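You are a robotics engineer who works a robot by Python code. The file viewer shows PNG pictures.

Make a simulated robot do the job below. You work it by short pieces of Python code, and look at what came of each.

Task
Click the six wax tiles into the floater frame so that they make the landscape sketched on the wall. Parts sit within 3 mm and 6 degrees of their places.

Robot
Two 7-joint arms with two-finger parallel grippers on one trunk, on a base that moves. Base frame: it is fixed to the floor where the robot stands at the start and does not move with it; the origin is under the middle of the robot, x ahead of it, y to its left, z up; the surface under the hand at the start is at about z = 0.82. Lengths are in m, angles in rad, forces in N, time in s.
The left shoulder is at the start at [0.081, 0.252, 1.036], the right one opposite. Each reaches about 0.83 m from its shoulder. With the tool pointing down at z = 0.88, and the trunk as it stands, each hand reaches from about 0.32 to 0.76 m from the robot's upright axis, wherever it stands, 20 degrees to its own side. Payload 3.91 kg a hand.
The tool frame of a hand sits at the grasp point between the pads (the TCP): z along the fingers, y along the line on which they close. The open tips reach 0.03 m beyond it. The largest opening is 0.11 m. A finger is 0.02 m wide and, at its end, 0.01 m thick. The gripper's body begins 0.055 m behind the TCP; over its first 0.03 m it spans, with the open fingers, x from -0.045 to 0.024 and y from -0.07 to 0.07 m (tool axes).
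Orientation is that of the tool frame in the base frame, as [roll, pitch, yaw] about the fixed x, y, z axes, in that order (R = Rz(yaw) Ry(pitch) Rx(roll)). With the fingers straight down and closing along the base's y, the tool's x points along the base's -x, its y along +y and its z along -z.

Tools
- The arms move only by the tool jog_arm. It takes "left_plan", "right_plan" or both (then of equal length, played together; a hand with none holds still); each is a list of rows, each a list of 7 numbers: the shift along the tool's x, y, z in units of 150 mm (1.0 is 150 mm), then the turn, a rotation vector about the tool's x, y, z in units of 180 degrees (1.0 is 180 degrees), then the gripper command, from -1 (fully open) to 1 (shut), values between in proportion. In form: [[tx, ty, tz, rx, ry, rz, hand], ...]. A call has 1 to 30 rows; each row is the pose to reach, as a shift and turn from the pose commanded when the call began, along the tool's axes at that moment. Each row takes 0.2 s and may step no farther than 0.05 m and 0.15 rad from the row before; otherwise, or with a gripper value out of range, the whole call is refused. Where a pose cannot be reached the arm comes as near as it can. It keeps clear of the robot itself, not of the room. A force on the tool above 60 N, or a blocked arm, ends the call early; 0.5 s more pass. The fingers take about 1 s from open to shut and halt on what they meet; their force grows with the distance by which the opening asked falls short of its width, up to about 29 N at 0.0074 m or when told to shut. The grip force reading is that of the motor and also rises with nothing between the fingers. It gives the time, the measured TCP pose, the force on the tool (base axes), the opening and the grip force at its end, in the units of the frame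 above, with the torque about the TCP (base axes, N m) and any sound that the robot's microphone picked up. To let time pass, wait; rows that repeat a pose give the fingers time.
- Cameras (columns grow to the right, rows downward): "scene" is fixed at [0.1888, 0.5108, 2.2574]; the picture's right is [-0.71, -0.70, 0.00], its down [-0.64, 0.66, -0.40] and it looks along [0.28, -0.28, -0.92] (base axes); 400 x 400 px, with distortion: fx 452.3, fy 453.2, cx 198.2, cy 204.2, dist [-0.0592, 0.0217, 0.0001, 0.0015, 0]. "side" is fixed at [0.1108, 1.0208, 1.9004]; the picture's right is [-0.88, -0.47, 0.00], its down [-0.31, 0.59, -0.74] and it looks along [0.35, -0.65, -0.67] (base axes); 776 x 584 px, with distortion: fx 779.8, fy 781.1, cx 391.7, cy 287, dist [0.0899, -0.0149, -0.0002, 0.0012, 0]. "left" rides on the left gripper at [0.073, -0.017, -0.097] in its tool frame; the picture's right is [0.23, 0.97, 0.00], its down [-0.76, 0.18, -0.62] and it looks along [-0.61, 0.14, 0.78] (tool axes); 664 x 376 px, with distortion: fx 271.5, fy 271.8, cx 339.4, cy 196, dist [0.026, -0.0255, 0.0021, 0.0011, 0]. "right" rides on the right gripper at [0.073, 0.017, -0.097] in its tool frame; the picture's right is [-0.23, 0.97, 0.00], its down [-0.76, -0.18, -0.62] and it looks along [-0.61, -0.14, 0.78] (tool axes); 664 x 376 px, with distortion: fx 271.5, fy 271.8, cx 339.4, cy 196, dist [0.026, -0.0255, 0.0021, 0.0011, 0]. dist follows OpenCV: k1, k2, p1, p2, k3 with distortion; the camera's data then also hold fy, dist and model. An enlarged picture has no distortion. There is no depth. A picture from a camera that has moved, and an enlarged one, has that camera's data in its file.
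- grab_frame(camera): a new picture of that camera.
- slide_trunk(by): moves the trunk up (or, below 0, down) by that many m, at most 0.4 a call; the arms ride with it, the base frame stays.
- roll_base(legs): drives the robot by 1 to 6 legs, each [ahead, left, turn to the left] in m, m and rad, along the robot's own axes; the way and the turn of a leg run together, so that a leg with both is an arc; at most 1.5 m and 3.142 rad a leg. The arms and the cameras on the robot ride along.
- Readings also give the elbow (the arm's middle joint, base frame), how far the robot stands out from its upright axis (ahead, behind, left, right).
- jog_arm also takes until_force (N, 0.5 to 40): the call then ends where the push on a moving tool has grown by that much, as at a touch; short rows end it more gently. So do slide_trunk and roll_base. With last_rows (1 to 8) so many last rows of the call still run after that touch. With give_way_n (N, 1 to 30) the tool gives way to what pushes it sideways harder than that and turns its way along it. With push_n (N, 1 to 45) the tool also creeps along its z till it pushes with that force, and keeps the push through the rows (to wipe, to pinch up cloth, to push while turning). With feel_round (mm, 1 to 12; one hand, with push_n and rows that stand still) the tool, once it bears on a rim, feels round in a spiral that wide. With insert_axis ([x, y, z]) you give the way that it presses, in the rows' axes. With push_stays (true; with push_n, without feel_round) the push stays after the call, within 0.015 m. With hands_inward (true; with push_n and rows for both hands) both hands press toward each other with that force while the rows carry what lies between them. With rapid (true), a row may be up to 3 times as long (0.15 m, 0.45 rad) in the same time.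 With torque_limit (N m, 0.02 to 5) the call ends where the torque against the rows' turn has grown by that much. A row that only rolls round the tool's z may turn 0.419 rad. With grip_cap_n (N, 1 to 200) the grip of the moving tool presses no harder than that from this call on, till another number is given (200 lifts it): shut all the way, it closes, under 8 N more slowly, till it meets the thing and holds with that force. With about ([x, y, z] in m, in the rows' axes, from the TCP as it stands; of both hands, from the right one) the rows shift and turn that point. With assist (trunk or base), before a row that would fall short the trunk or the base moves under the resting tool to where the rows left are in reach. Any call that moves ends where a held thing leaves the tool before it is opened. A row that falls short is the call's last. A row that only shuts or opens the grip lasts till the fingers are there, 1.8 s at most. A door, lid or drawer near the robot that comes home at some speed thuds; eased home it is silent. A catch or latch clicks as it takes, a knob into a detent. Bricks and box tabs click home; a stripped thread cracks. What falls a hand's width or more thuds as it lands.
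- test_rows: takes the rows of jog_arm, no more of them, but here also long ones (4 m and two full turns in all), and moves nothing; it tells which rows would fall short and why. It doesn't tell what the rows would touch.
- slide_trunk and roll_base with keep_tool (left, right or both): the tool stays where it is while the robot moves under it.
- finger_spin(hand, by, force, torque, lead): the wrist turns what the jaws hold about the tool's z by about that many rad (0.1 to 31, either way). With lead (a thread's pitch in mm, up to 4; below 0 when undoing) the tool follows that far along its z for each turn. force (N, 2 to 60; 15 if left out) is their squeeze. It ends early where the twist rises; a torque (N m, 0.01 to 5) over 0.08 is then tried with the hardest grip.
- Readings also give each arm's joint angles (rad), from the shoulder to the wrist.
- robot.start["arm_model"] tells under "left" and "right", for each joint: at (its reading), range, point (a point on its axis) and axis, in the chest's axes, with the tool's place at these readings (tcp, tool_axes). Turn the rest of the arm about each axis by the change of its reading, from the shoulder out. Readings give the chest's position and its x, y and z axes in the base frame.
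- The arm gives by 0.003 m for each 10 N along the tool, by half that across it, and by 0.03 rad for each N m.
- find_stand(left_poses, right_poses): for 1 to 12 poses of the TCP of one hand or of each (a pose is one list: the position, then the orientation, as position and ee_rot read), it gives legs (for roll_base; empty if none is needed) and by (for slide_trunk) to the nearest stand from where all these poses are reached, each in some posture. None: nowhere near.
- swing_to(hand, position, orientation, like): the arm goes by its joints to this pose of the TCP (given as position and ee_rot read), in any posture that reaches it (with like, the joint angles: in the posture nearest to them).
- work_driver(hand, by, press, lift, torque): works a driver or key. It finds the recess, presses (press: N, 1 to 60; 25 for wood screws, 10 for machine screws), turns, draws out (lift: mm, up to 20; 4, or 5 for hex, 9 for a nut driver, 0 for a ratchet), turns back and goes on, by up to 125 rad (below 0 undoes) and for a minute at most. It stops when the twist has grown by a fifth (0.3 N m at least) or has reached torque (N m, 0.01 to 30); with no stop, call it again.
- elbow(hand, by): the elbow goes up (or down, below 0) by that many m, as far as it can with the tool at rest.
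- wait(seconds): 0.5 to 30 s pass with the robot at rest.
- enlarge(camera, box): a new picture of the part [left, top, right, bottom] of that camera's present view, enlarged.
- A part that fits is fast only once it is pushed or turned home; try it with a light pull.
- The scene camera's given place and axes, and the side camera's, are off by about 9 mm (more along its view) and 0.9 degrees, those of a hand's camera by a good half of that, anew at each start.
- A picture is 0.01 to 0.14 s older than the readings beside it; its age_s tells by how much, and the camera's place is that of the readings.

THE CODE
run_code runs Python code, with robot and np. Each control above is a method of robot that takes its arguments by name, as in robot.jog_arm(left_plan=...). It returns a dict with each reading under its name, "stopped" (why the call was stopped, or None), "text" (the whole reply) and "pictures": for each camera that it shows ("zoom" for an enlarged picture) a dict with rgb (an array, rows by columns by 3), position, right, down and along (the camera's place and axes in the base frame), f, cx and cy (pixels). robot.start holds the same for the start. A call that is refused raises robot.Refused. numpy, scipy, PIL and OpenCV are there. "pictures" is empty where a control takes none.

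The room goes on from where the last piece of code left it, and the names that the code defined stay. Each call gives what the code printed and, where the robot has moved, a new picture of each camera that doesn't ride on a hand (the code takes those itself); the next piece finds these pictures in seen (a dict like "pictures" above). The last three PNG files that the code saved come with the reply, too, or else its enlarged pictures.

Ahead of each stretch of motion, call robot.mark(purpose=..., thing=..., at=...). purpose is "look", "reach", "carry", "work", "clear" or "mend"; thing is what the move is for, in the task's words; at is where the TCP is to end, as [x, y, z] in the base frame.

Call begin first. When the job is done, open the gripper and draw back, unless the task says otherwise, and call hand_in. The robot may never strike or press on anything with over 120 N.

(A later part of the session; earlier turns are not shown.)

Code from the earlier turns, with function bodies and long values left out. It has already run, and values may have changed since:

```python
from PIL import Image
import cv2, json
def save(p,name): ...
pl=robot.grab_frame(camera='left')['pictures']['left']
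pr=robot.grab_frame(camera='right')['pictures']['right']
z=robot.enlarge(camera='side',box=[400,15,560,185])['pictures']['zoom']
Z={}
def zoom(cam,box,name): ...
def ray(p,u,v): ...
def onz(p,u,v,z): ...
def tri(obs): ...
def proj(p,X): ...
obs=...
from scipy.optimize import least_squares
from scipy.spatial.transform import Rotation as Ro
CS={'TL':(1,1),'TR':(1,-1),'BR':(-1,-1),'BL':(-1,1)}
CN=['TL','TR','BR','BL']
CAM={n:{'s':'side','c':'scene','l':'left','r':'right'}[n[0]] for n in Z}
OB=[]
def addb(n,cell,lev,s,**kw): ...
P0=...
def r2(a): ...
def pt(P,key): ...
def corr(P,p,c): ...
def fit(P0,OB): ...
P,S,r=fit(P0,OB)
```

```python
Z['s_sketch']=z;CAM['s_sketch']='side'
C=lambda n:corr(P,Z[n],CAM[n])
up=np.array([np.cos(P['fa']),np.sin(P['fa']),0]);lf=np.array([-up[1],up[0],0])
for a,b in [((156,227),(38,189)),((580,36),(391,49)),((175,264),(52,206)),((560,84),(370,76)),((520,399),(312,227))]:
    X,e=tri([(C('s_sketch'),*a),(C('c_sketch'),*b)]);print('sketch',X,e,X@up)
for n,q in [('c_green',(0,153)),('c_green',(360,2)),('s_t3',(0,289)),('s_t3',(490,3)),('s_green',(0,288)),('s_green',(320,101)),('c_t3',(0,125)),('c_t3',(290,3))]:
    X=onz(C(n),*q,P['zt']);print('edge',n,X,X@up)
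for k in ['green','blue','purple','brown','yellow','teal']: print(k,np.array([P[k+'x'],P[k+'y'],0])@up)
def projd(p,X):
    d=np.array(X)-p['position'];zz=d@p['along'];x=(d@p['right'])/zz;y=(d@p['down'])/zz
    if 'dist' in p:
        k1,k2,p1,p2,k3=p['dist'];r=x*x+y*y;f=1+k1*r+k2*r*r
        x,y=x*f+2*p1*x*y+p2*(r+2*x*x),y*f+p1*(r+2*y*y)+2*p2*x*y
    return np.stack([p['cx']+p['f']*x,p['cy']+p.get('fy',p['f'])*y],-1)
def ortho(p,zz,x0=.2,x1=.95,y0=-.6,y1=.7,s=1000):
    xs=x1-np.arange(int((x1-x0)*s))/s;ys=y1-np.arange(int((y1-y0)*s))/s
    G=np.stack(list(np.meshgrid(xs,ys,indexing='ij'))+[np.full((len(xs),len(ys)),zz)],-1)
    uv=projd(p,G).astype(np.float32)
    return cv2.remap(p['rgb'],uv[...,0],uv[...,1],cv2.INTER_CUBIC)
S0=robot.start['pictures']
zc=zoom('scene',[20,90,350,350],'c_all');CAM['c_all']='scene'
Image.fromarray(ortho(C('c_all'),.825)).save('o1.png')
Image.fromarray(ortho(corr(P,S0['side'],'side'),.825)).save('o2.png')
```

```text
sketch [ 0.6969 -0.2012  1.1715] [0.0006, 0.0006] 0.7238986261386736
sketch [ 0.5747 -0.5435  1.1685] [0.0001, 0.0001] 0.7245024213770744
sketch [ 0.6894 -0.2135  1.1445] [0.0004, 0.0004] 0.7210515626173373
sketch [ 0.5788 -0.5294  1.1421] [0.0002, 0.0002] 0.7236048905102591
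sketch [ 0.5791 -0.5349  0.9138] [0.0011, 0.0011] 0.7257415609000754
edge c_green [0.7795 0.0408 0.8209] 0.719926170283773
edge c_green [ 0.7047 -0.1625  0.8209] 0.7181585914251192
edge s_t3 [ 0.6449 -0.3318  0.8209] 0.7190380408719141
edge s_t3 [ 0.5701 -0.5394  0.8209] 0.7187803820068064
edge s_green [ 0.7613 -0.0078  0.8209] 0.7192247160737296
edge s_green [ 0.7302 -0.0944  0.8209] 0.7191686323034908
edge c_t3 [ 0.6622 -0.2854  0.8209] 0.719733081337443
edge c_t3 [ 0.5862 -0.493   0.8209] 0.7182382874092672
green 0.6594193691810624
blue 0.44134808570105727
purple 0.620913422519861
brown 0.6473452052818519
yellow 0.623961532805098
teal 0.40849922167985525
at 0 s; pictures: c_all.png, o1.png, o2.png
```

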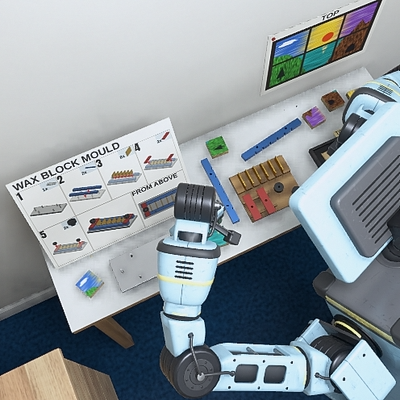

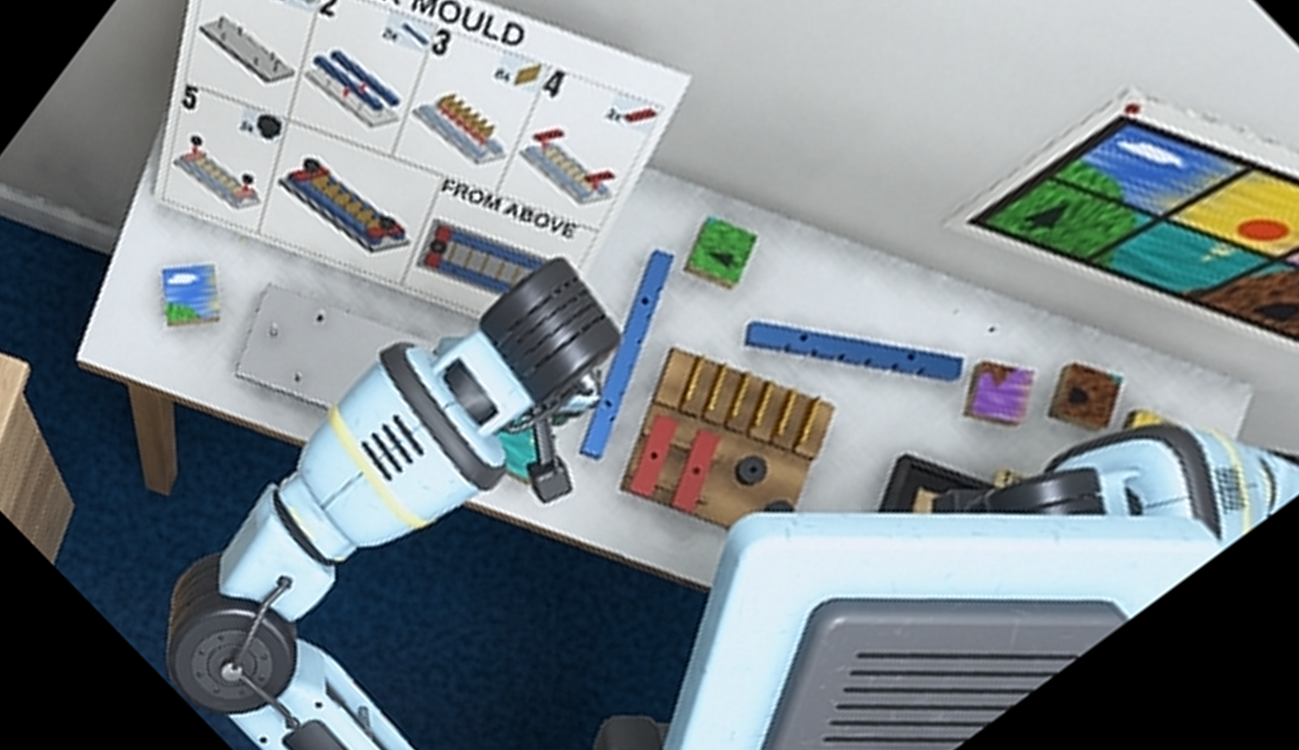

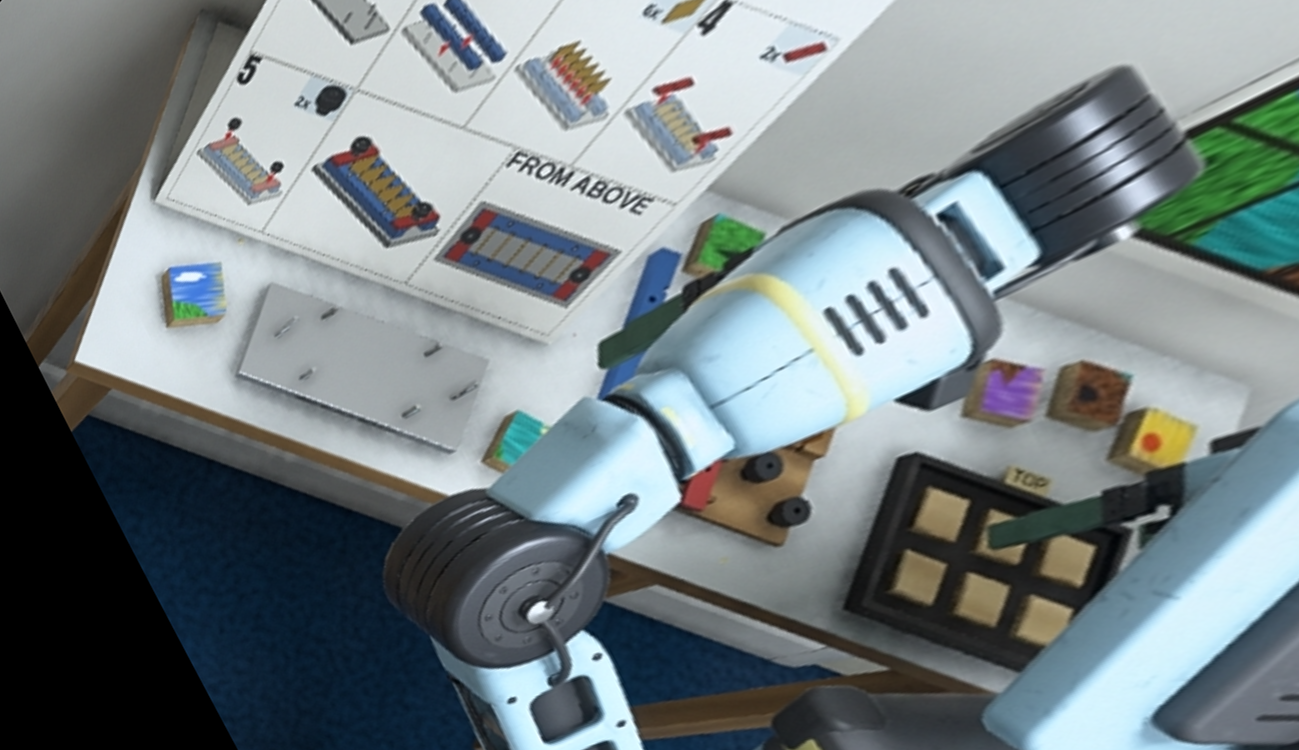

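```python
AM=robot.start['arm_model']; ST=dict(robot.start)
def Rt(psi,lean=0.):
    # lean>0: fingers point forward (heading psi), wrist leans back to camera side
    return Ro.from_euler('z',psi).as_matrix()@Ro.from_euler('y',-lean).as_matrix()@np.diag([-1.,1,-1])
def fk(h,q,st=None,full=False):
    st=st or ST;m=AM[h];R=np.eye(3);t=np.zeros(3);pts=[]
    for i in range(7):
        a=np.array(m['axis'][i]);a=a/np.linalg.norm(a);p=np.array(m['point'][i])
        pts.append(R@p+t)
        Ri=Ro.from_rotvec(a*(q[i]-m['at'][i])).as_matrix();t=t+R@(p-Ri@p);R=R@Ri
    Rc=np.array(st['chest axes']).T;pc=np.array(st['chest position'])
    X=pc+Rc@(R@np.array(m['tcp'])+t);Rw=Rc@R@np.array(m['tool_axes']).T
    return (X,Rw,[pc+Rc@p for p in pts]) if full else (X,Rw)
for h in ['left','right']: print(fk(h,ST[h+'_joint angles'])[0],ST[h+'_position'])
def cell(r,c,PP=None):
    PP=PP or P
    return np.array([PP['fx'],PP['fy']])+r2(PP['fa'])@(np.array([.5-r,1-c])*PP['p'])
CELL=dict(blue=(0,0),yellow=(0,1),purple=(0,2),green=(1,0),teal=(1,1),brown=(1,2))
def pose(h,st=None):
    st=st or ST
    return np.array(st[h+'_position']),Ro.from_euler('xyz',st[h+'_ee_rot']).as_matrix()
def mkrows(p0,R0,L):
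    return [list(R0.T@(np.array(p)-p0)/.15)+list(Ro.from_matrix(R0.T@R).as_rotvec()/np.pi)+[g] for p,R,g in L]
def test(h,L):
    p0,R0=pose(h)
    return robot.test_rows(**{h+'_plan':mkrows(p0,R0,[(p,R,0) for p,R in L])})['text']
T=lambda k:np.array([P[k+'x'],P[k+'y']])
fa=P['fa']
for k in CELL: print(k,T(k),cell(*CELL[k]))
def trial(h,k,p1,p2,lean=0):
    L=[(np.r_[T(k),.93],Rt(p1,lean)),(np.r_[T(k),.857],Rt(p1,lean)),(np.r_[T(k),.93],Rt(p1,lean)),(np.r_[(T(k)+cell(*CELL[k]))/2,.95],Rt((p1+p2)/2,lean)),(np.r_[cell(*CELL[k]),.92],Rt(p2,lean)),(np.r_[cell(*CELL[k]),.86],Rt(p2,lean))]
    print(h,k,round(p1,2),round(p2,2),lean,'=>',test(h,L))
trial('right','yellow',-1.979,fa)
trial('right','yellow',-.408,fa+np.pi/2)
trial('right','purple',-1.79,fa+np.pi/2)
trial('right','purple',1.35,fa-np.pi/2)
trial('right','brown',-.294,fa+np.pi/2)
trial('right','green',-.39,fa-np.pi/2,.26)
trial('left','green',-.39,fa-np.pi/2,.26)
trial('right','teal',-.485,fa)
trial('right','teal',-.485+np.pi/2,fa+np.pi/2)
trial('left','teal',-.485+np.pi/2,fa+np.pi/2)
trial('left','teal',-.485,fa)
trial('left','blue',.104,fa)
trial('left','blue',.104,fa,.2)
```

```text
[0.4711 0.2713 1.1299] [0.47, 0.2732, 1.1301]
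[ 0.3543 -0.0915  1.0699] [0.3541, -0.0909, 1.0705]
blue [0.6517 0.5094] [ 0.4321 -0.2282]
yellow [ 0.5037 -0.4436] [ 0.4098 -0.2904]
purple [ 0.5538 -0.2952] [ 0.3875 -0.3526]
green [ 0.6942 -0.0177] [ 0.3699 -0.2059]
teal [0.4989 0.1809] [ 0.3476 -0.2681]
brown [ 0.5509 -0.3814] [ 0.3253 -0.3303]
right yellow -1.98 -0.34 0 => every row is in reach
right yellow -0.41 1.23 0 => right hand would fall short: row 5, 6 (row 5: joint 6, 7 at its end (1 is at the shoulder); short by 0.044 m and 0.401 rad; another posture of the arm reaches the last pose; with assist the robot looks for a place from which the rows are in reach)
right purple -1.79 1.23 0 => right hand would fall short: row 5, 6 (row 5: joint 6, 7 at its end (1 is at the shoulder); short by 0.024 m and 0.419 rad; another posture of the arm reaches the last pose; with assist the robot looks for a place from which the rows are in reach)
right purple 1.35 -1.92 0 => right hand would fall short: row 1, 2, 3, 4 (row 1: joint 6, 7 at its end (1 is at the shoulder); short by 0.093 m and 0.401 rad; another posture of the arm reaches the last pose; with assist the robot looks for a place from which the rows are in reach)
right brown -0.29 1.23 0 => right hand would fall short: row 5, 6 (row 5: joint 6, 7 at its end (1 is at the shoulder); short by 0.053 m and 0.349 rad; another posture of the arm reaches the last pose; with assist the robot looks for a place from which the rows are in reach)
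right green -0.39 -1.92 0.26 => every row is in reach
left green -0.39 -1.92 0.26 => left hand would fall short: row 5, 6 (row 5: joint 7 at its end (1 is at the shoulder); short by 0.165 m and 0.681 rad; the last pose is in reach with the trunk moved by 0.05 m; with assist the robot looks for a place from which the rows are in reach)
right teal -0.48 -0.34 0 => right hand would fall short: row 1, 2, 3 (row 1: the arm would meet the robot's body; short by 0.049 m and 0.07 rad; another posture of the arm reaches the last pose; with assist the robot looks for a place from which the rows are in reach)
right teal 1.09 1.23 0 => right hand would fall short: row 1, 2, 3, 6 (row 1: the arm would meet the robot's body; short by 0.053 m and 0.175 rad; another posture of the arm reaches the last pose; with assist the robot looks for a place from which the rows are in reach)
left teal 1.09 1.23 0 => left hand would fall short: row 5, 6 (row 5: the arm would meet the other arm; short by 0.242 m and 0.07 rad; no clear posture reaches the last pose from here; it does with the base 0.0 m ahead and -0.1 to the left and the trunk moved by 0.15; with assist the robot looks for a place from which the rows are in reach)
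left teal -0.48 -0.34 0 => left hand would fall short: row 5, 6 (row 5: the arm would meet the other arm; short by 0.239 m and 0.07 rad; no clear posture reaches the last pose from here; it does with the base 0.0 m ahead and -0.1 to the left and the trunk moved by 0.15; with assist the robot looks for a place from which the rows are in reach)
left blue 0.1 -0.34 0 => left hand would fall short: row 1, 2, 3, 5, 6 (row 1: joint 7 at its end (1 is at the shoulder); short by 0.032 m and 0.0 rad; no clear posture reaches the last pose from here; it does with the base 0.0 m ahead and -0.1 to the left; it does with the tool turned by [-0.489, 0.175, 0.0] rad about the base axes; with assist the robot looks for a place from which the rows are in reach)
left blue 0.1 -0.34 0.2 => left hand would fall short: row 5, 6 (row 5: the arm would meet the other arm; short by 0.151 m and 0.087 rad; no clear posture reaches the last pose from here; it does with the base -0.071 m ahead and -0.071 to the left; it does with the tool turned by [-0.489, 0.175, -0.105] rad about the base axes; with assist the robot looks for a place from which the rows are in reach)
at 0 s; pictures: scene, side
```

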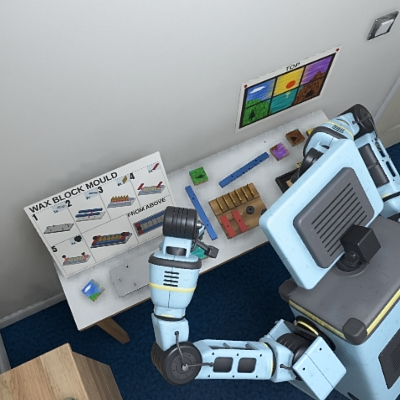

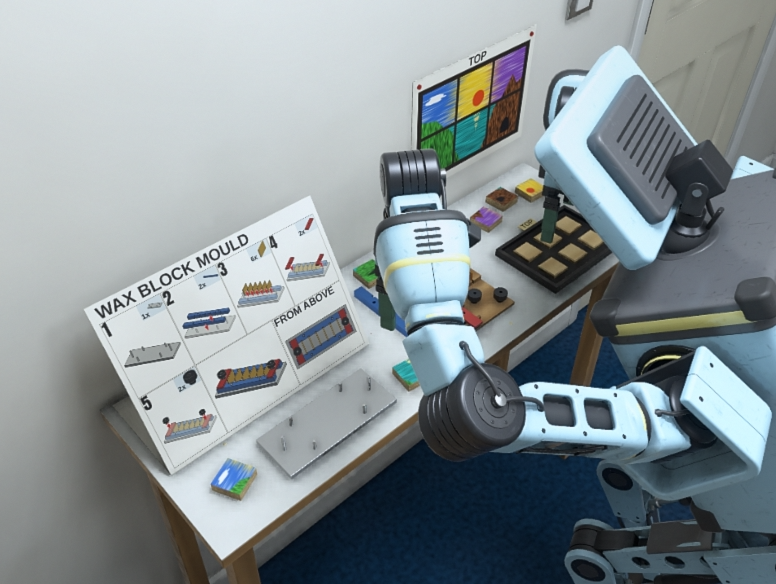

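```python
trial('right','purple',-1.79,fa-1.5*np.pi)
trial('right','brown',-1.865,fa)
trial('right','green',-.39,fa-np.pi/2,.2)
from PIL import ImageDraw
def draw(name,segs,s=2,out=None,PP=None,raw=False):
    p=Z[name] if raw else corr(PP or P,Z[name],CAM[name])
    im=Image.fromarray(p['rgb']);im=im.resize((im.width*s,im.height*s),Image.LANCZOS);d=ImageDraw.Draw(im)
    for poly,col in segs:
        uv=(proj(p,np.array(poly))+.5)*s-.5
        d.line([tuple(x) for x in uv],fill=col,width=1)
    im.save(out or name+'.png');return im
def fingers(h,st):
    p,R=pose(h,st);w=st[h+'_width']/2;o=[]
    for s in(1,-1):
        o.append(([p+R@np.array(v) for v in [(.01,s*w,0),(.01,s*w,.03),(-.01,s*w,.03),(-.01,s*w,0)]],'red'))
        o.append(([p+R@np.array(v) for v in [(.01,s*w,.03),(.01,s*(w+.01),.03),(.01,s*(w+.01),.01)]],'yellow'))
    return o
for n,b in [('r_f1',[150,140,290,250]),('r_f2',[430,90,570,200])]:
    zoom('right',b,n);CAM[n]='right';draw(n,fingers('right',ST))
zoom('side',[480,280,776,584],'s_base');
```

```text
right purple -1.79 -5.06 0 => right hand would fall short: row 4, 5, 6 (row 4: joint 7 at its end (1 is at the shoulder); short by 0.041 m and 2.147 rad; another posture of the arm reaches the last pose; with assist the robot looks for a place from which the rows are in reach)
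right brown -1.86 -0.34 0 => every row is in reach
right green -0.39 -1.92 0.2 => every row is in reach
at 0 s; pictures: scene, side, r_f1.png, r_f2.png, s_base.png
```

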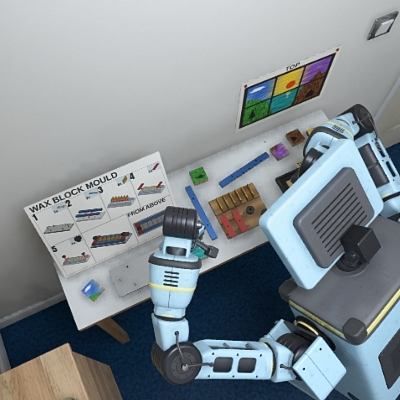

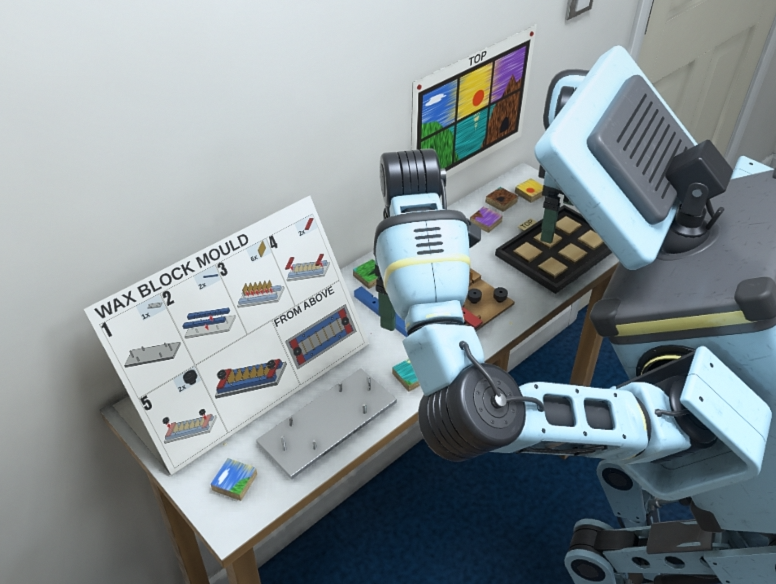

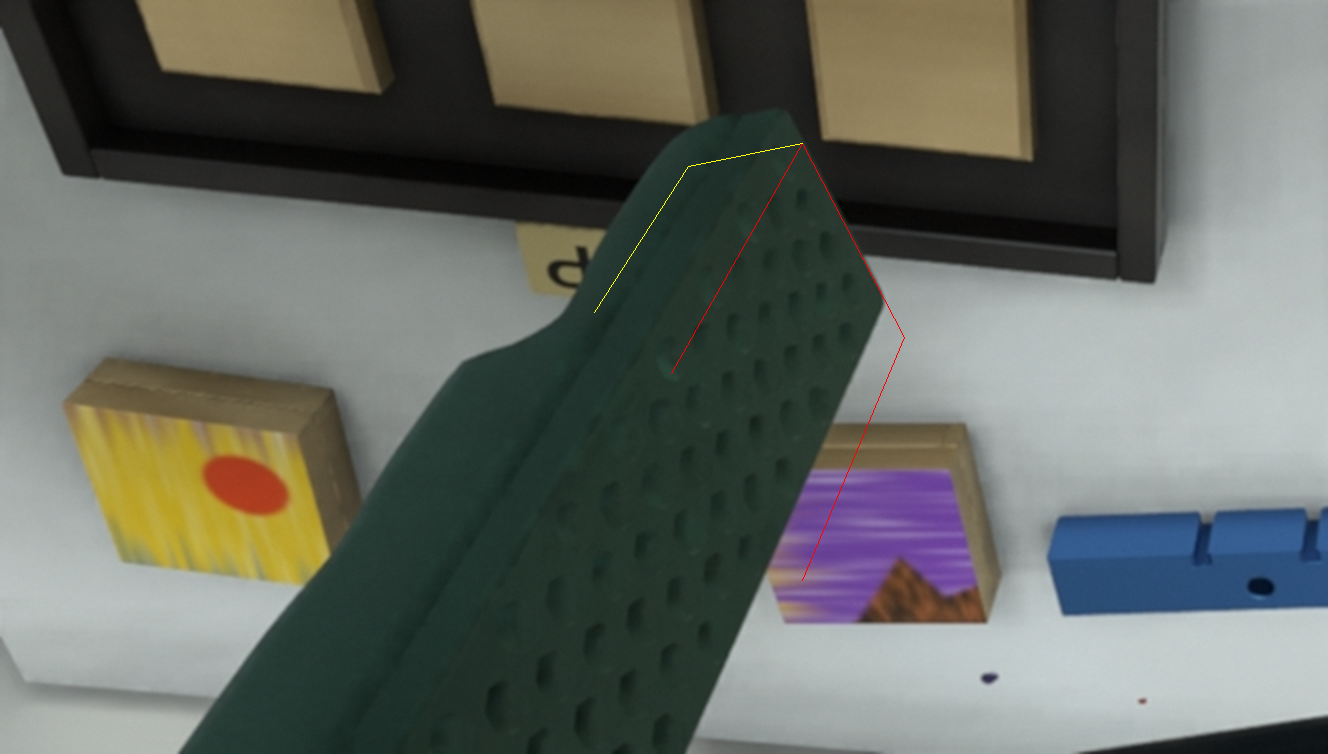

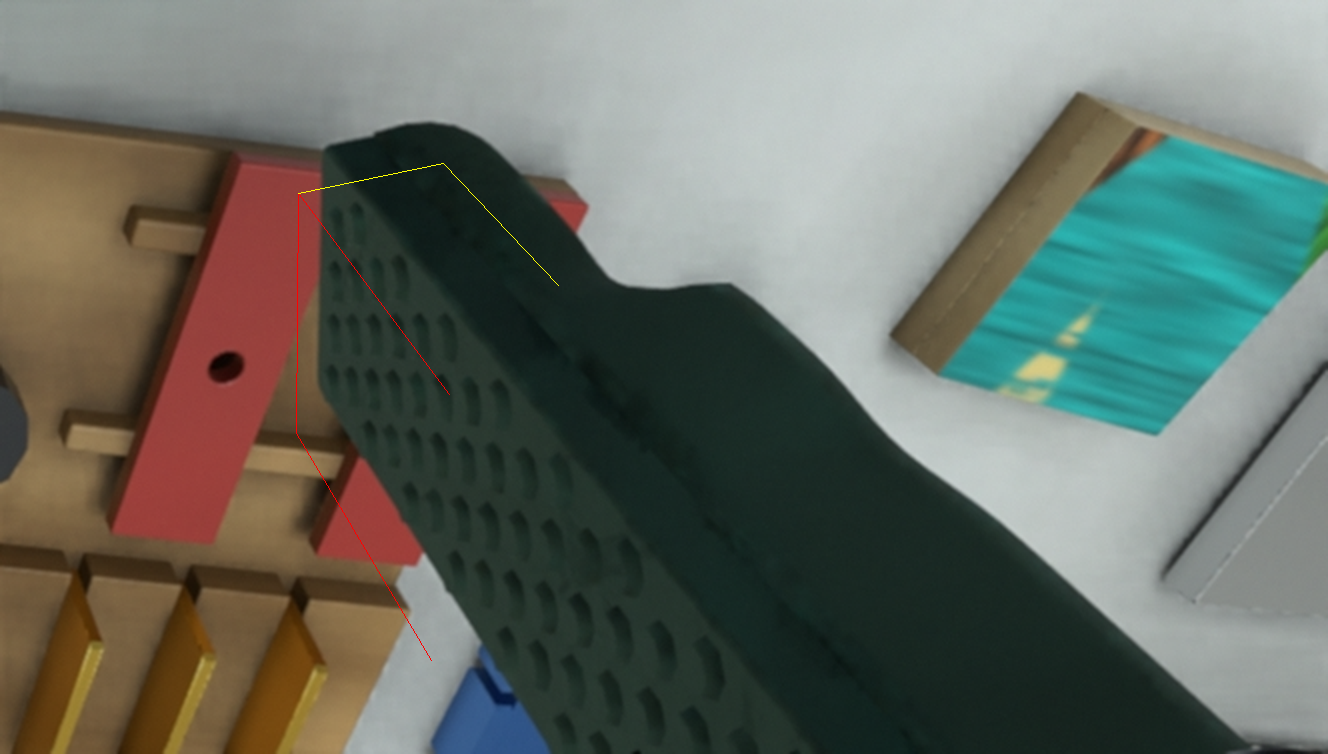

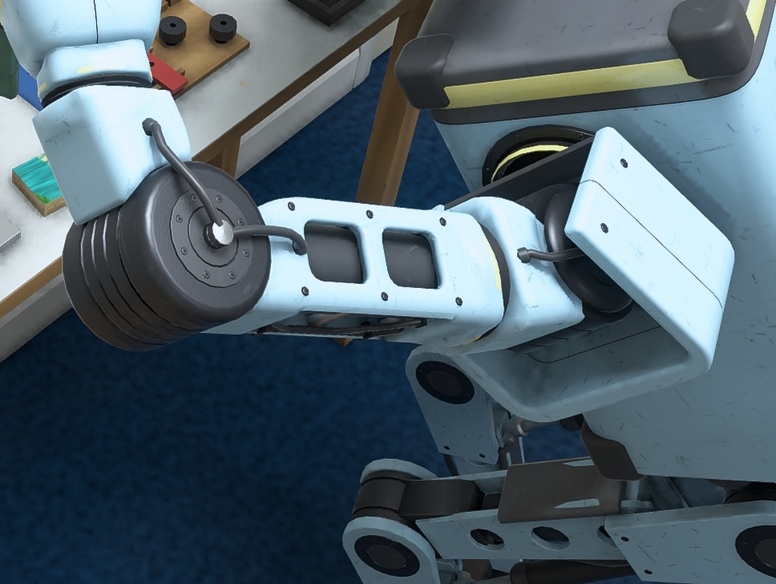

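```python
def mkrows(p0,R0,L):
    rows=[];prev=np.zeros(3)
    for p,R,g in L:
        v=Ro.from_matrix(R0.T@R).as_rotvec();n=np.linalg.norm(v)
        if n>1e-6:
            v2=v-v/n*2*np.pi
            if np.linalg.norm(v2-prev)<np.linalg.norm(v-prev): v=v2
        prev=v
        rows.append([float(x) for x in list(R0.T@(np.array(p)-p0)/.15)+list(v/np.pi)+[g]])
    return rows
try: trial('right','purple',-1.79,fa-1.5*np.pi)
except Exception as e: print(e)
for n,b in [('l_f1',[130,90,270,200]),('l_f2',[400,145,540,255])]:
    zoom('left',b,n);CAM[n]='left';draw(n,fingers('left',ST))
```

```text
right purple -1.79 -5.06 0 => every row is in reach
at 0 s; pictures: scene, side, l_f1.png, l_f2.png
```

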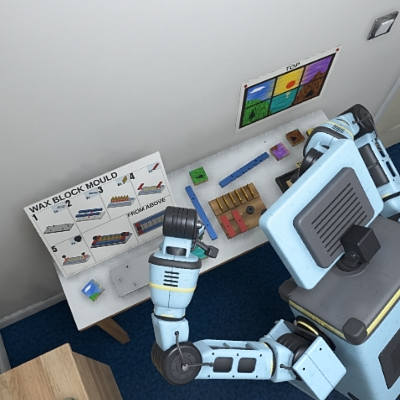

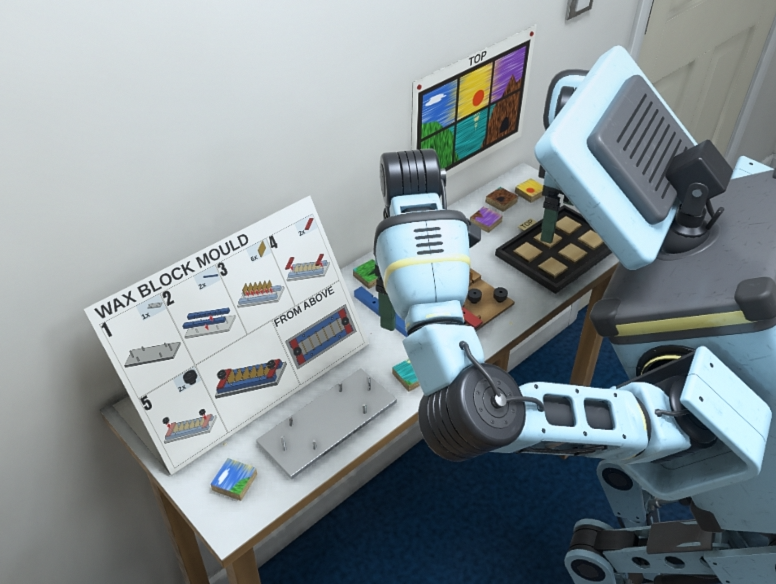

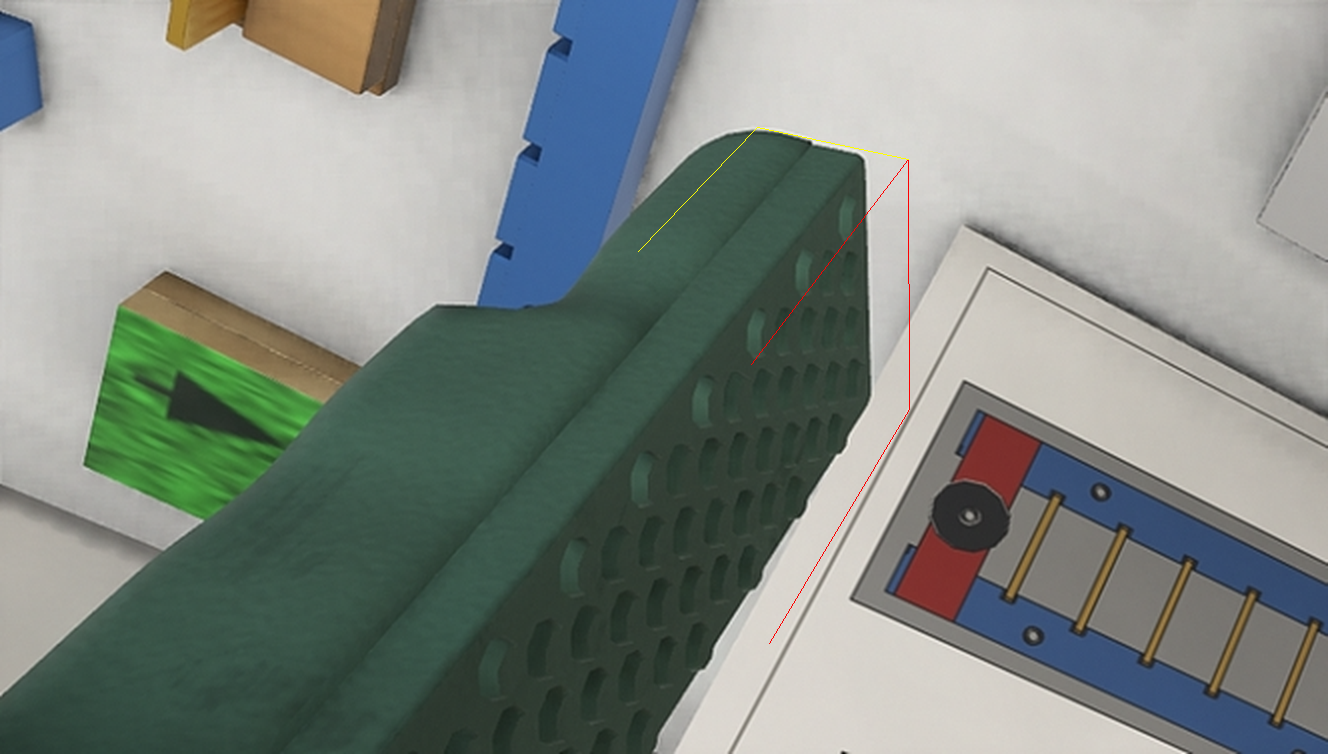

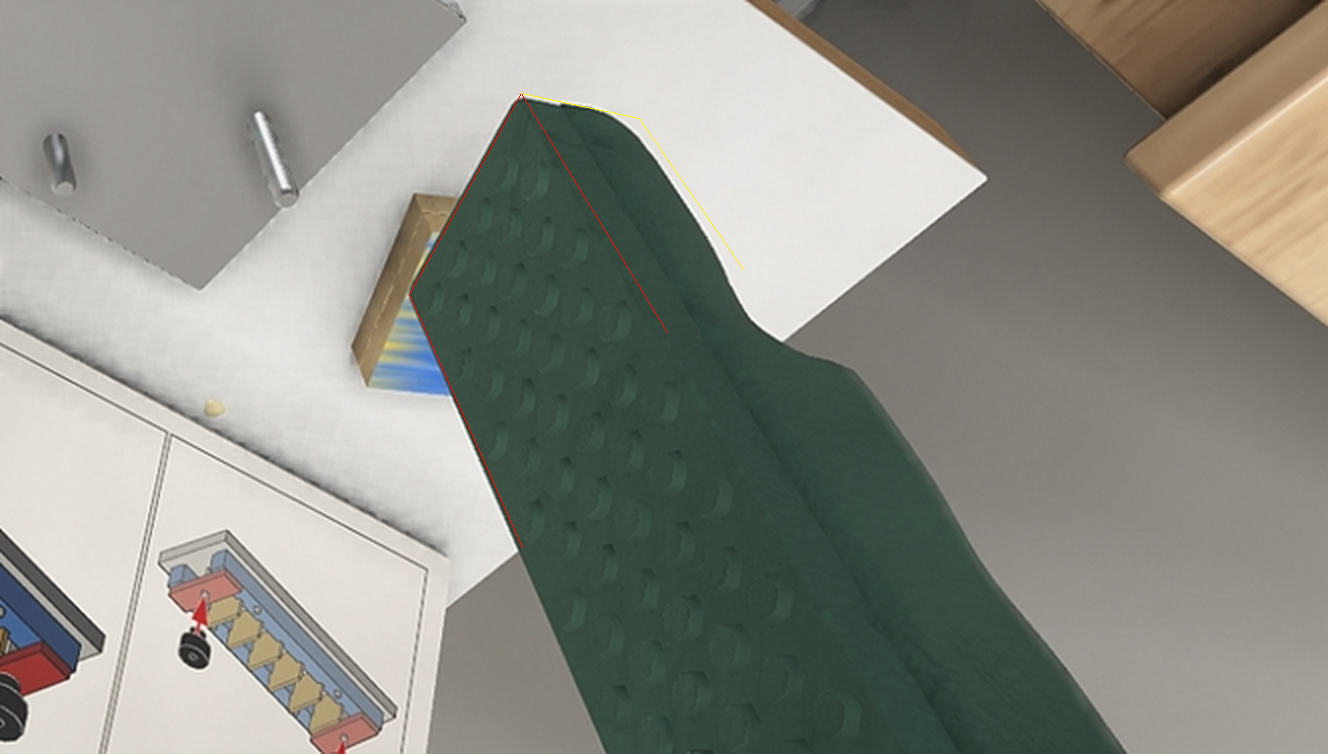

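```python
TP={}  # pic -> (tool pos, R, width)
for n in ['r_f1','r_f2']: TP[n]=(*pose('right'),ST['right_width'])
for n in ['l_f1','l_f2']: TP[n]=(*pose('left'),ST['left_width'])
def add2(n,key,q,sig=1.5,s=2): OB.append((n,key,(q[0]+.5)/s-.5,(q[1]+.5)/s-.5,sig))
for n,sy,a,b in [('r_f1',-1,(784,107),(885,301)),('r_f2',1,(323,148),(318,390)),('l_f1',-1,(864,155),(871,400)),('l_f2',1,(518,96),(410,291))]:
    add2(n,('fing',n,1,sy),a,2);add2(n,('fing',n,-1,sy),b,2)
add2('l_f1',('tile','green','BL','top'),(119,307));add2('l_f1',('tile','green','BR','top'),(83,465));add2('l_f1',('tile','green','BL','bot'),(164,271))
add2('l_f2',('tile','blue','TR','top'),(367,387));add2('l_f2',('tile','blue','TR','bot'),(351,349));add2('l_f2',('tile','blue','BR','bot'),(414,193))
pt0=pt
def pt(P,key):
    if key[0]=='fing':
        p,R,w=TP[key[1]];return p+R@np.array([key[2]*P['fw'],key[3]*(w/2+P['fo']),P['fz']])
    if key[0]=='held':   # ('held',(pic,name),corner,lev): tile pose in tool frame
        n,k=key[1];p,R,w=TP[n];t,Rh=held(P,k);s=np.array(CS[key[2]],float)
        return p+R@(t+Rh@np.r_[s*P['ts'],0 if key[3]=='top' else -P['th']])
    return pt0(P,key)
HR={}
def held(P,k):
    return np.array([P[k+'h%d'%i] for i in range(3)]),Ro.from_rotvec([P[k+'h%d'%i] for i in range(3,6)]).as_matrix()@HR[k]
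P.update(fw=.01,fo=0.,fz=.03)
PRI={'zt':(.82,.005),'fw':(.01,.0005),'fo':(0,.001),'fz':(.03,.001)}
for c in ['side','scene','left','right']:
    f=1 if c in('side','scene') else .55
    for i in range(6): PRI[c+str(i)]=(0,f*(.006 if i<3 else .009))
EO=[] # edge obs: (pic,keyA,keyB,uv array,sigma)
VIEW={} # pic -> view id (own small pose error)
def camof(P,n):
    q=corr(P,Z[n],CAM[n])
    if n in VIEW: q=corr(P,q,VIEW[n])
    return q
def fit(P0,free=None,pics=None):
    ks=free or list(P0)
    ob=[o for o in OB if pics is None or o[0] in pics];eo=[o for o in EO if pics is None or o[0] in pics]
    names=set(o[0] for o in ob+eo);pk=[k for k in ks if k in PRI]
    def res(x):
        P=dict(P0);P.update(zip(ks,x));r=[]
        C={n:camof(P,n) for n in names}
        for n,key,u,v,s in ob: r+=list((proj(C[n],pt(P,key))-[u,v])/s)
        for n,a,b,uv,s in eo:
            A,B=proj(C[n],np.array([pt(P,a),pt(P,b)]));d=(B-A)/np.linalg.norm(B-A)
            r+=list(((uv-A)@np.array([-d[1],d[0]]))/s)
        r+=[(P[k]-PRI[k][0])/PRI[k][1] for k in pk]
        return np.array(r)
    s=least_squares(res,[P0[k] for k in ks],loss='soft_l1',f_scale=2,x_scale=.01,max_nfev=25)
    cov=np.linalg.pinv(s.jac.T@s.jac);Pn=dict(P0);Pn.update(zip(ks,s.x))
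    return Pn,dict(zip(ks,np.sqrt(np.diag(cov)))),s.fun
def show(ks=None):
    print(' | '.join('%s %.4f(%.4f)'%(k,P[k],S.get(k,0)) for k in (ks or P)))
import time;t0=time.time()
P,S,r=fit(P);show();print(np.sqrt(np.mean(r**2)),time.time()-t0)
for i,o in enumerate(OB):
    if np.abs(r[2*i:2*i+2]).max()>2: print(o,r[2*i:2*i+2])
```

```text
zt 0.8197(0.0021) | th 0.0174(0.0002) | ts 0.0259(0.0001) | fx 0.3827(0.0011) | fy -0.2802(0.0008) | fa -0.3412(0.0017) | p 0.0662(0.0002) | b 0.0216(0.0001) | bt 0.0196(0.0001) | zs 0.8339(0.0021) | zbt 0.8362(0.0021) | zf 0.8282(0.0021) | zr 0.8377(0.0021) | rox 0.0811(0.0004) | roy 0.1134(0.0005) | rw 0.0076(0.0004) | tealx 0.5022(0.0013) | tealy 0.1824(0.0005) | teala -0.4841(0.0036) | bluex 0.6540(0.0019) | bluey 0.5107(0.0015) | bluea 0.1073(0.0038) | purplex 0.5583(0.0014) | purpley -0.2957(0.0011) | purplea 2.9228(0.0054) | brownx 0.5556(0.0015) | browny -0.3821(0.0013) | browna -1.8618(0.0059) | greenx 0.6982(0.0017) | greeny -0.0173(0.0008) | greena 1.1826(0.0044) | yellowx 0.5086(0.0014) | yellowy -0.4445(0.0015) | yellowa -1.9761(0.0058) | side0 0.0041(0.0029) | side1 0.0003(0.0023) | side2 -0.0034(0.0033) | side3 -0.0119(0.0013) | side4 0.0027(0.0017) | side5 -0.0009(0.0015) | scene0 0.0017(0.0049) | scene1 -0.0011(0.0053) | scene2 -0.0001(0.0034) | scene3 0.0058(0.0034) | scene4 0.0015(0.0030) | scene5 -0.0010(0.0020) | left0 0.0018(0.0004) | left1 -0.0014(0.0007) | left2 0.0040(0.0017) | left3 -0.0114(0.0027) | left4 -0.0012(0.0021) | left5 -0.0000(0.0013) | right0 -0.0003(0.0003) | right1 0.0043(0.0007) | right2 0.0001(0.0017) | right3 0.0029(0.0018) | right4 -0.0025(0.0016) | right5 -0.0078(0.0013) | fw 0.0097(0.0002) | fo 0.0010(0.0007) | fz 0.0299(0.0009)
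0.6059296280483412 1.9085361957550049
('s_b', ('boss', (1, 1), 'BL', 'sh'), 545.0, 370.0, 1.0) [2.271  0.2856]
('s_b', ('boss', (1, 2), 'BL', 'sh'), 670.0, 280.0, 1.0) [2.6894 0.0973]
('s_blue', ('tile', 'blue', 'BR', 'bot'), 521, 271, 1.5) [ 0.1184 -2.1875]
at 0 s; pictures: none, as the robot has not moved
```

```python
from math import comb
gw=lambda w:float(np.clip(1-2*w/.11,-1,1))
G={'left':-1.,'right':-1.}
def upd(r):
    ST.update({k:v for k,v in r.items() if k!='pictures'});return r
def brief(h):
    print('t',ST['time'],'stop',ST['stopped'],h,ST[h+'_position'],ST[h+'_ee_rot'],'F',ST[h+'_ft_force'],'M',ST[h+'_moment'],'w',ST[h+'_width'],'gf',ST[h+'_grip_force'],'q',ST[h+'_joint angles'],'elb',ST[h+'_elbow'],'base',ST['robot x, y, heading'],'chest',ST['chest position'])
def path(h,p1,R1,via=(),g=None,yaw=None,vmax=.042,wmax=.14,gspan=(0,.8),rspan=(0,1),nmin=3,hold=0):
    p0,R0=pose(h);g0=G[h];g=g0 if g is None else g
    cp=np.array([p0]+[np.array(v) for v in via]+[np.array(p1)]);m=len(cp)-1
    # split rotation: yaw about base z (may pass 180 deg) + rest in tool axes
    a0=np.arctan2(-R0[0,1],R0[1,1]);a1=np.arctan2(-R1[0,1],R1[1,1]);dy=(a1-a0+np.pi)%(2*np.pi)-np.pi
    if yaw is not None: dy+=2*np.pi*np.round((yaw-dy)/2/np.pi)
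    rest=Ro.from_matrix((Ro.from_euler('z',dy).as_matrix()@R0).T@R1).as_rotvec()
    def at(u):
        p=sum(comb(m,i)*u**i*(1-u)**(m-i)*cp[i] for i in range(m+1))
        s=np.clip((u-rspan[0])/(rspan[1]-rspan[0]),0,1)
        if rspan!=(0,1): s=s*s*(3-2*s)
        return p,Ro.from_euler('z',dy*s).as_matrix()@R0@Ro.from_rotvec(rest*s).as_matrix()
    us=np.linspace(0,1,301);A=[at(u) for u in us]
    c=np.r_[0,np.cumsum([max(np.linalg.norm(A[i+1][0]-A[i][0])/vmax,Ro.from_matrix(A[i][1].T@A[i+1][1]).magnitude()/wmax,1e-9) for i in range(300)])]
    n=nmin
    while True:
        w=np.minimum(1,np.minimum((np.arange(n)+1)/2.5,(n-np.arange(n))/3.2))
        if c[-1]*w.max()/w.sum()<=1: break
        n+=1
    f=np.cumsum(w)/w.sum();L=[]
    for x in f:
        p,R=at(np.interp(x*c[-1],c,us));L.append((p,R,g0+(g-g0)*np.clip((x-gspan[0])/(gspan[1]-gspan[0]),0,1)))
    return L+[L[-1]]*hold
def run(h,L,check=True,**kw):
    rows=mkrows(*pose(h),L)
    if check:
        t=robot.test_rows(**{h+'_plan':rows})['text']
        if 'every row' not in t: raise Exception(t)
    r=upd(robot.jog_arm(**{h+'_plan':rows},**kw));G[h]=L[-1][2];print(len(rows),'rows; err',pose(h)[0]-L[-1][0],Ro.from_matrix(pose(h)[1]@L[-1][1].T).as_rotvec());brief(h);return r
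def grasp_pose(k,quarter,lean=0,tipz=.0065):
    R=Rt(P[k+'a']+quarter*np.pi/2,lean);hz=(tipz+P['th'])/2
    return np.r_[T(k),P['zt']+hz]-R[:,2]*(.03-(hz-tipz)/np.cos(lean)),R
def shot(h,name,box=None):
    zoom(h,box or [0,0,664,376],name);CAM[name]=h;TP[name]=(*pose(h),ST[h+'_width']);return Z[name]
pg,Rg=grasp_pose('green',-1,.24,.007)
ph=pg-Rg[:,2]*.05
L=path('right',ph,Rg,via=[ph-Rg[:,2]*.12+np.array([-.03,0,0])],g=gw(.072))
print(np.array([l[0] for l in L]))
print('divider',tri([(corr(P,pl,'left'),129,96),(corr(P,pr,'right'),439.5,210.5)]))
robot.mark(purpose='reach',thing='green wax tile',at=[float(x) for x in pg])
r=run('right',L);print(r['text'])
shot('right','g_full');
```

```text
[[ 0.3686 -0.0861  1.0678]
 [ 0.3974 -0.0766  1.0619]
 [ 0.4334 -0.065   1.0534]
 [ 0.4692 -0.0539  1.0437]
 [ 0.5046 -0.0433  1.0323]
 [ 0.5396 -0.0336  1.0189]
 [ 0.5738 -0.0248  1.0031]
 [ 0.6067 -0.0174  0.9841]
 [ 0.6373 -0.012   0.961 ]
 [ 0.6624 -0.0096  0.935 ]
 [ 0.6761 -0.0098  0.9151]
 [ 0.6817 -0.0106  0.9044]]
divider (array([0.5865, 0.01  , 0.8564]), [0.0004, 0.0004])
12 rows; err [-0.0006 -0.001  -0.0027] [-0.0014  0.0059  0.0038]
t 2.8 stop None right [0.6811, -0.0116, 0.9017] [-3.138, 0.235, 2.758] F [0.5, -0.3, 0.1] M [0.0, 0.05, 0.02] w 0.0724 gf 0.1 q [2.286, -0.07, -1.656, 0.756, -1.637, 1.517, -1.934] elb [0.4084, -0.1995, 1.0752] base [-0.0031, 0.0064, 0.003] chest [0.0647, -0.0004, 1.0468]
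time: 2.8
left_position: [0.47, 0.2733, 1.1301]
left_ee_rot: [3.142, -0.001, -3.141]
left_ft_force: [-0.2, -0.5, 0.3]
left_moment: [-0.01, 0.01, -0.02]
left_width: 0.1098
left_grip_force: 0.0
left_joint angles: [2.756, 0.817, -1.522, 1.63, -1.1, 2.011, -2.21]
left_elbow: [0.2879, 0.4724, 1.1749]
right_position: [0.6811, -0.0116, 0.9017]
right_ee_rot: [-3.138, 0.235, 2.758]
right_ft_force: [0.5, -0.3, 0.1]
right_moment: [0.0, 0.05, 0.02]
right_width: 0.0724
right_grip_force: 0.1
right_joint angles: [2.286, -0.07, -1.656, 0.756, -1.637, 1.517, -1.934]
right_elbow: [0.4084, -0.1995, 1.0752]
right joints allow a turn about the tool's z of: [4.887, -1.047]
trunk travel left (down, up): [-0.297, 0.218]
robot x, y, heading: [-0.0031, 0.0064, 0.003]
stands out: [0.714, 0.316, 0.543, 0.311]
chest position: [0.0647, -0.0004, 1.0468]
chest axes: [[0.8311, -0.0001, -0.5562], [0.0, 1.0, -0.0001], [0.5562, 0.0001, 0.8311]]
at 3 s; pictures: scene, side, g_full.png
```

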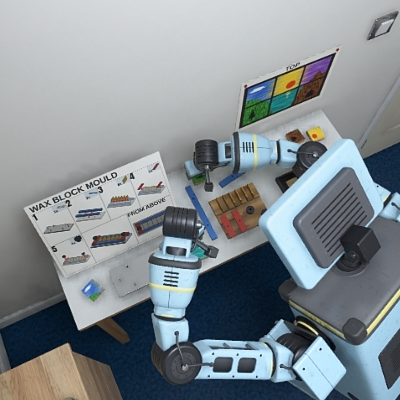

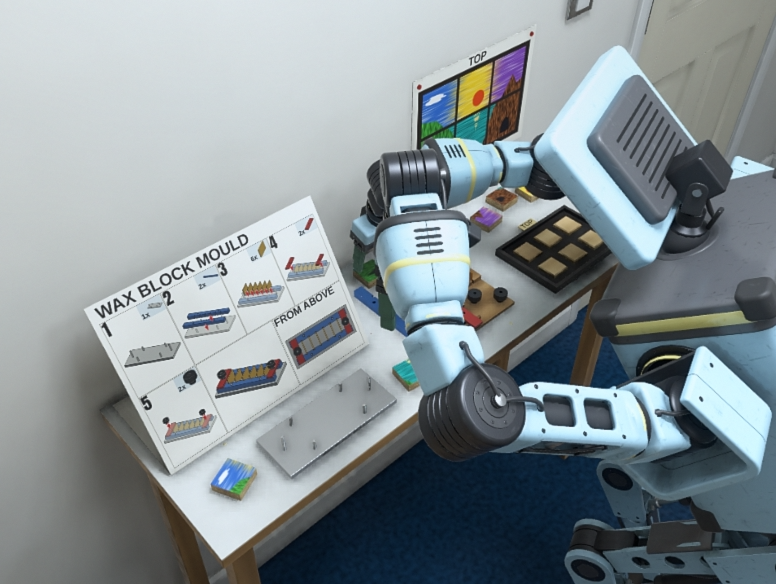

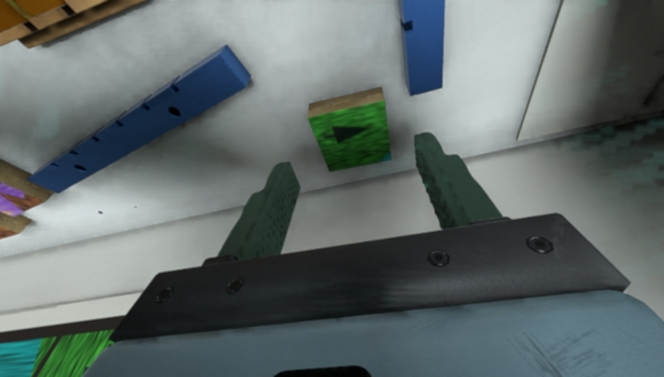

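```python
def box_of(h,pts,m=12):
    p=robot.grab_frame(camera=h)['pictures'][h];uv=projd(corr(P,p,h),np.array(pts));H,W=p['rgb'].shape[:2]
    return [int(max(0,uv[:,0].min()-m)),int(max(0,uv[:,1].min()-m)),int(min(W,uv[:,0].max()+m)),int(min(H,uv[:,1].max()+m))]
def ring(t,k,lev): return [pt(P,(t,k,c,lev)) for c in CN+['TL']]
def fseg(n): return [([pt(P,('fing',n,1,s)),pt(P,('fing',n,-1,s))],'cyan') for s in (1,-1)]
def draw(name,segs,s=2,out=None):
    p=camof(P,name)
    im=Image.fromarray(p['rgb']);im=im.resize((im.width*s,im.height*s),Image.LANCZOS);d=ImageDraw.Draw(im)
    for poly,col in segs:
        uv=(proj(p,np.array(poly))+.5)*s-.5
        d.line([tuple(x) for x in uv],fill=col,width=1)
    for n,a,b,uv,sg in EO:
        if n==name:
            for u,v in (uv+.5)*s-.5: d.ellipse([u-1.5,v-1.5,u+1.5,v+1.5],fill='magenta')
    im.save(out or name+'.png');return im
shot('right','g1',[270,80,450,200])
draw('g1',[(ring('tile','green','top'),'red'),(ring('tile','green','bot'),'yellow')]+fseg('g1'))
zoom('side',[330,130,450,300],'s_hand');
zoom('scene',[165,120,255,210],'c_hand');
```

```text
at 3 s; pictures: g1.png, s_hand.png, c_hand.png
```

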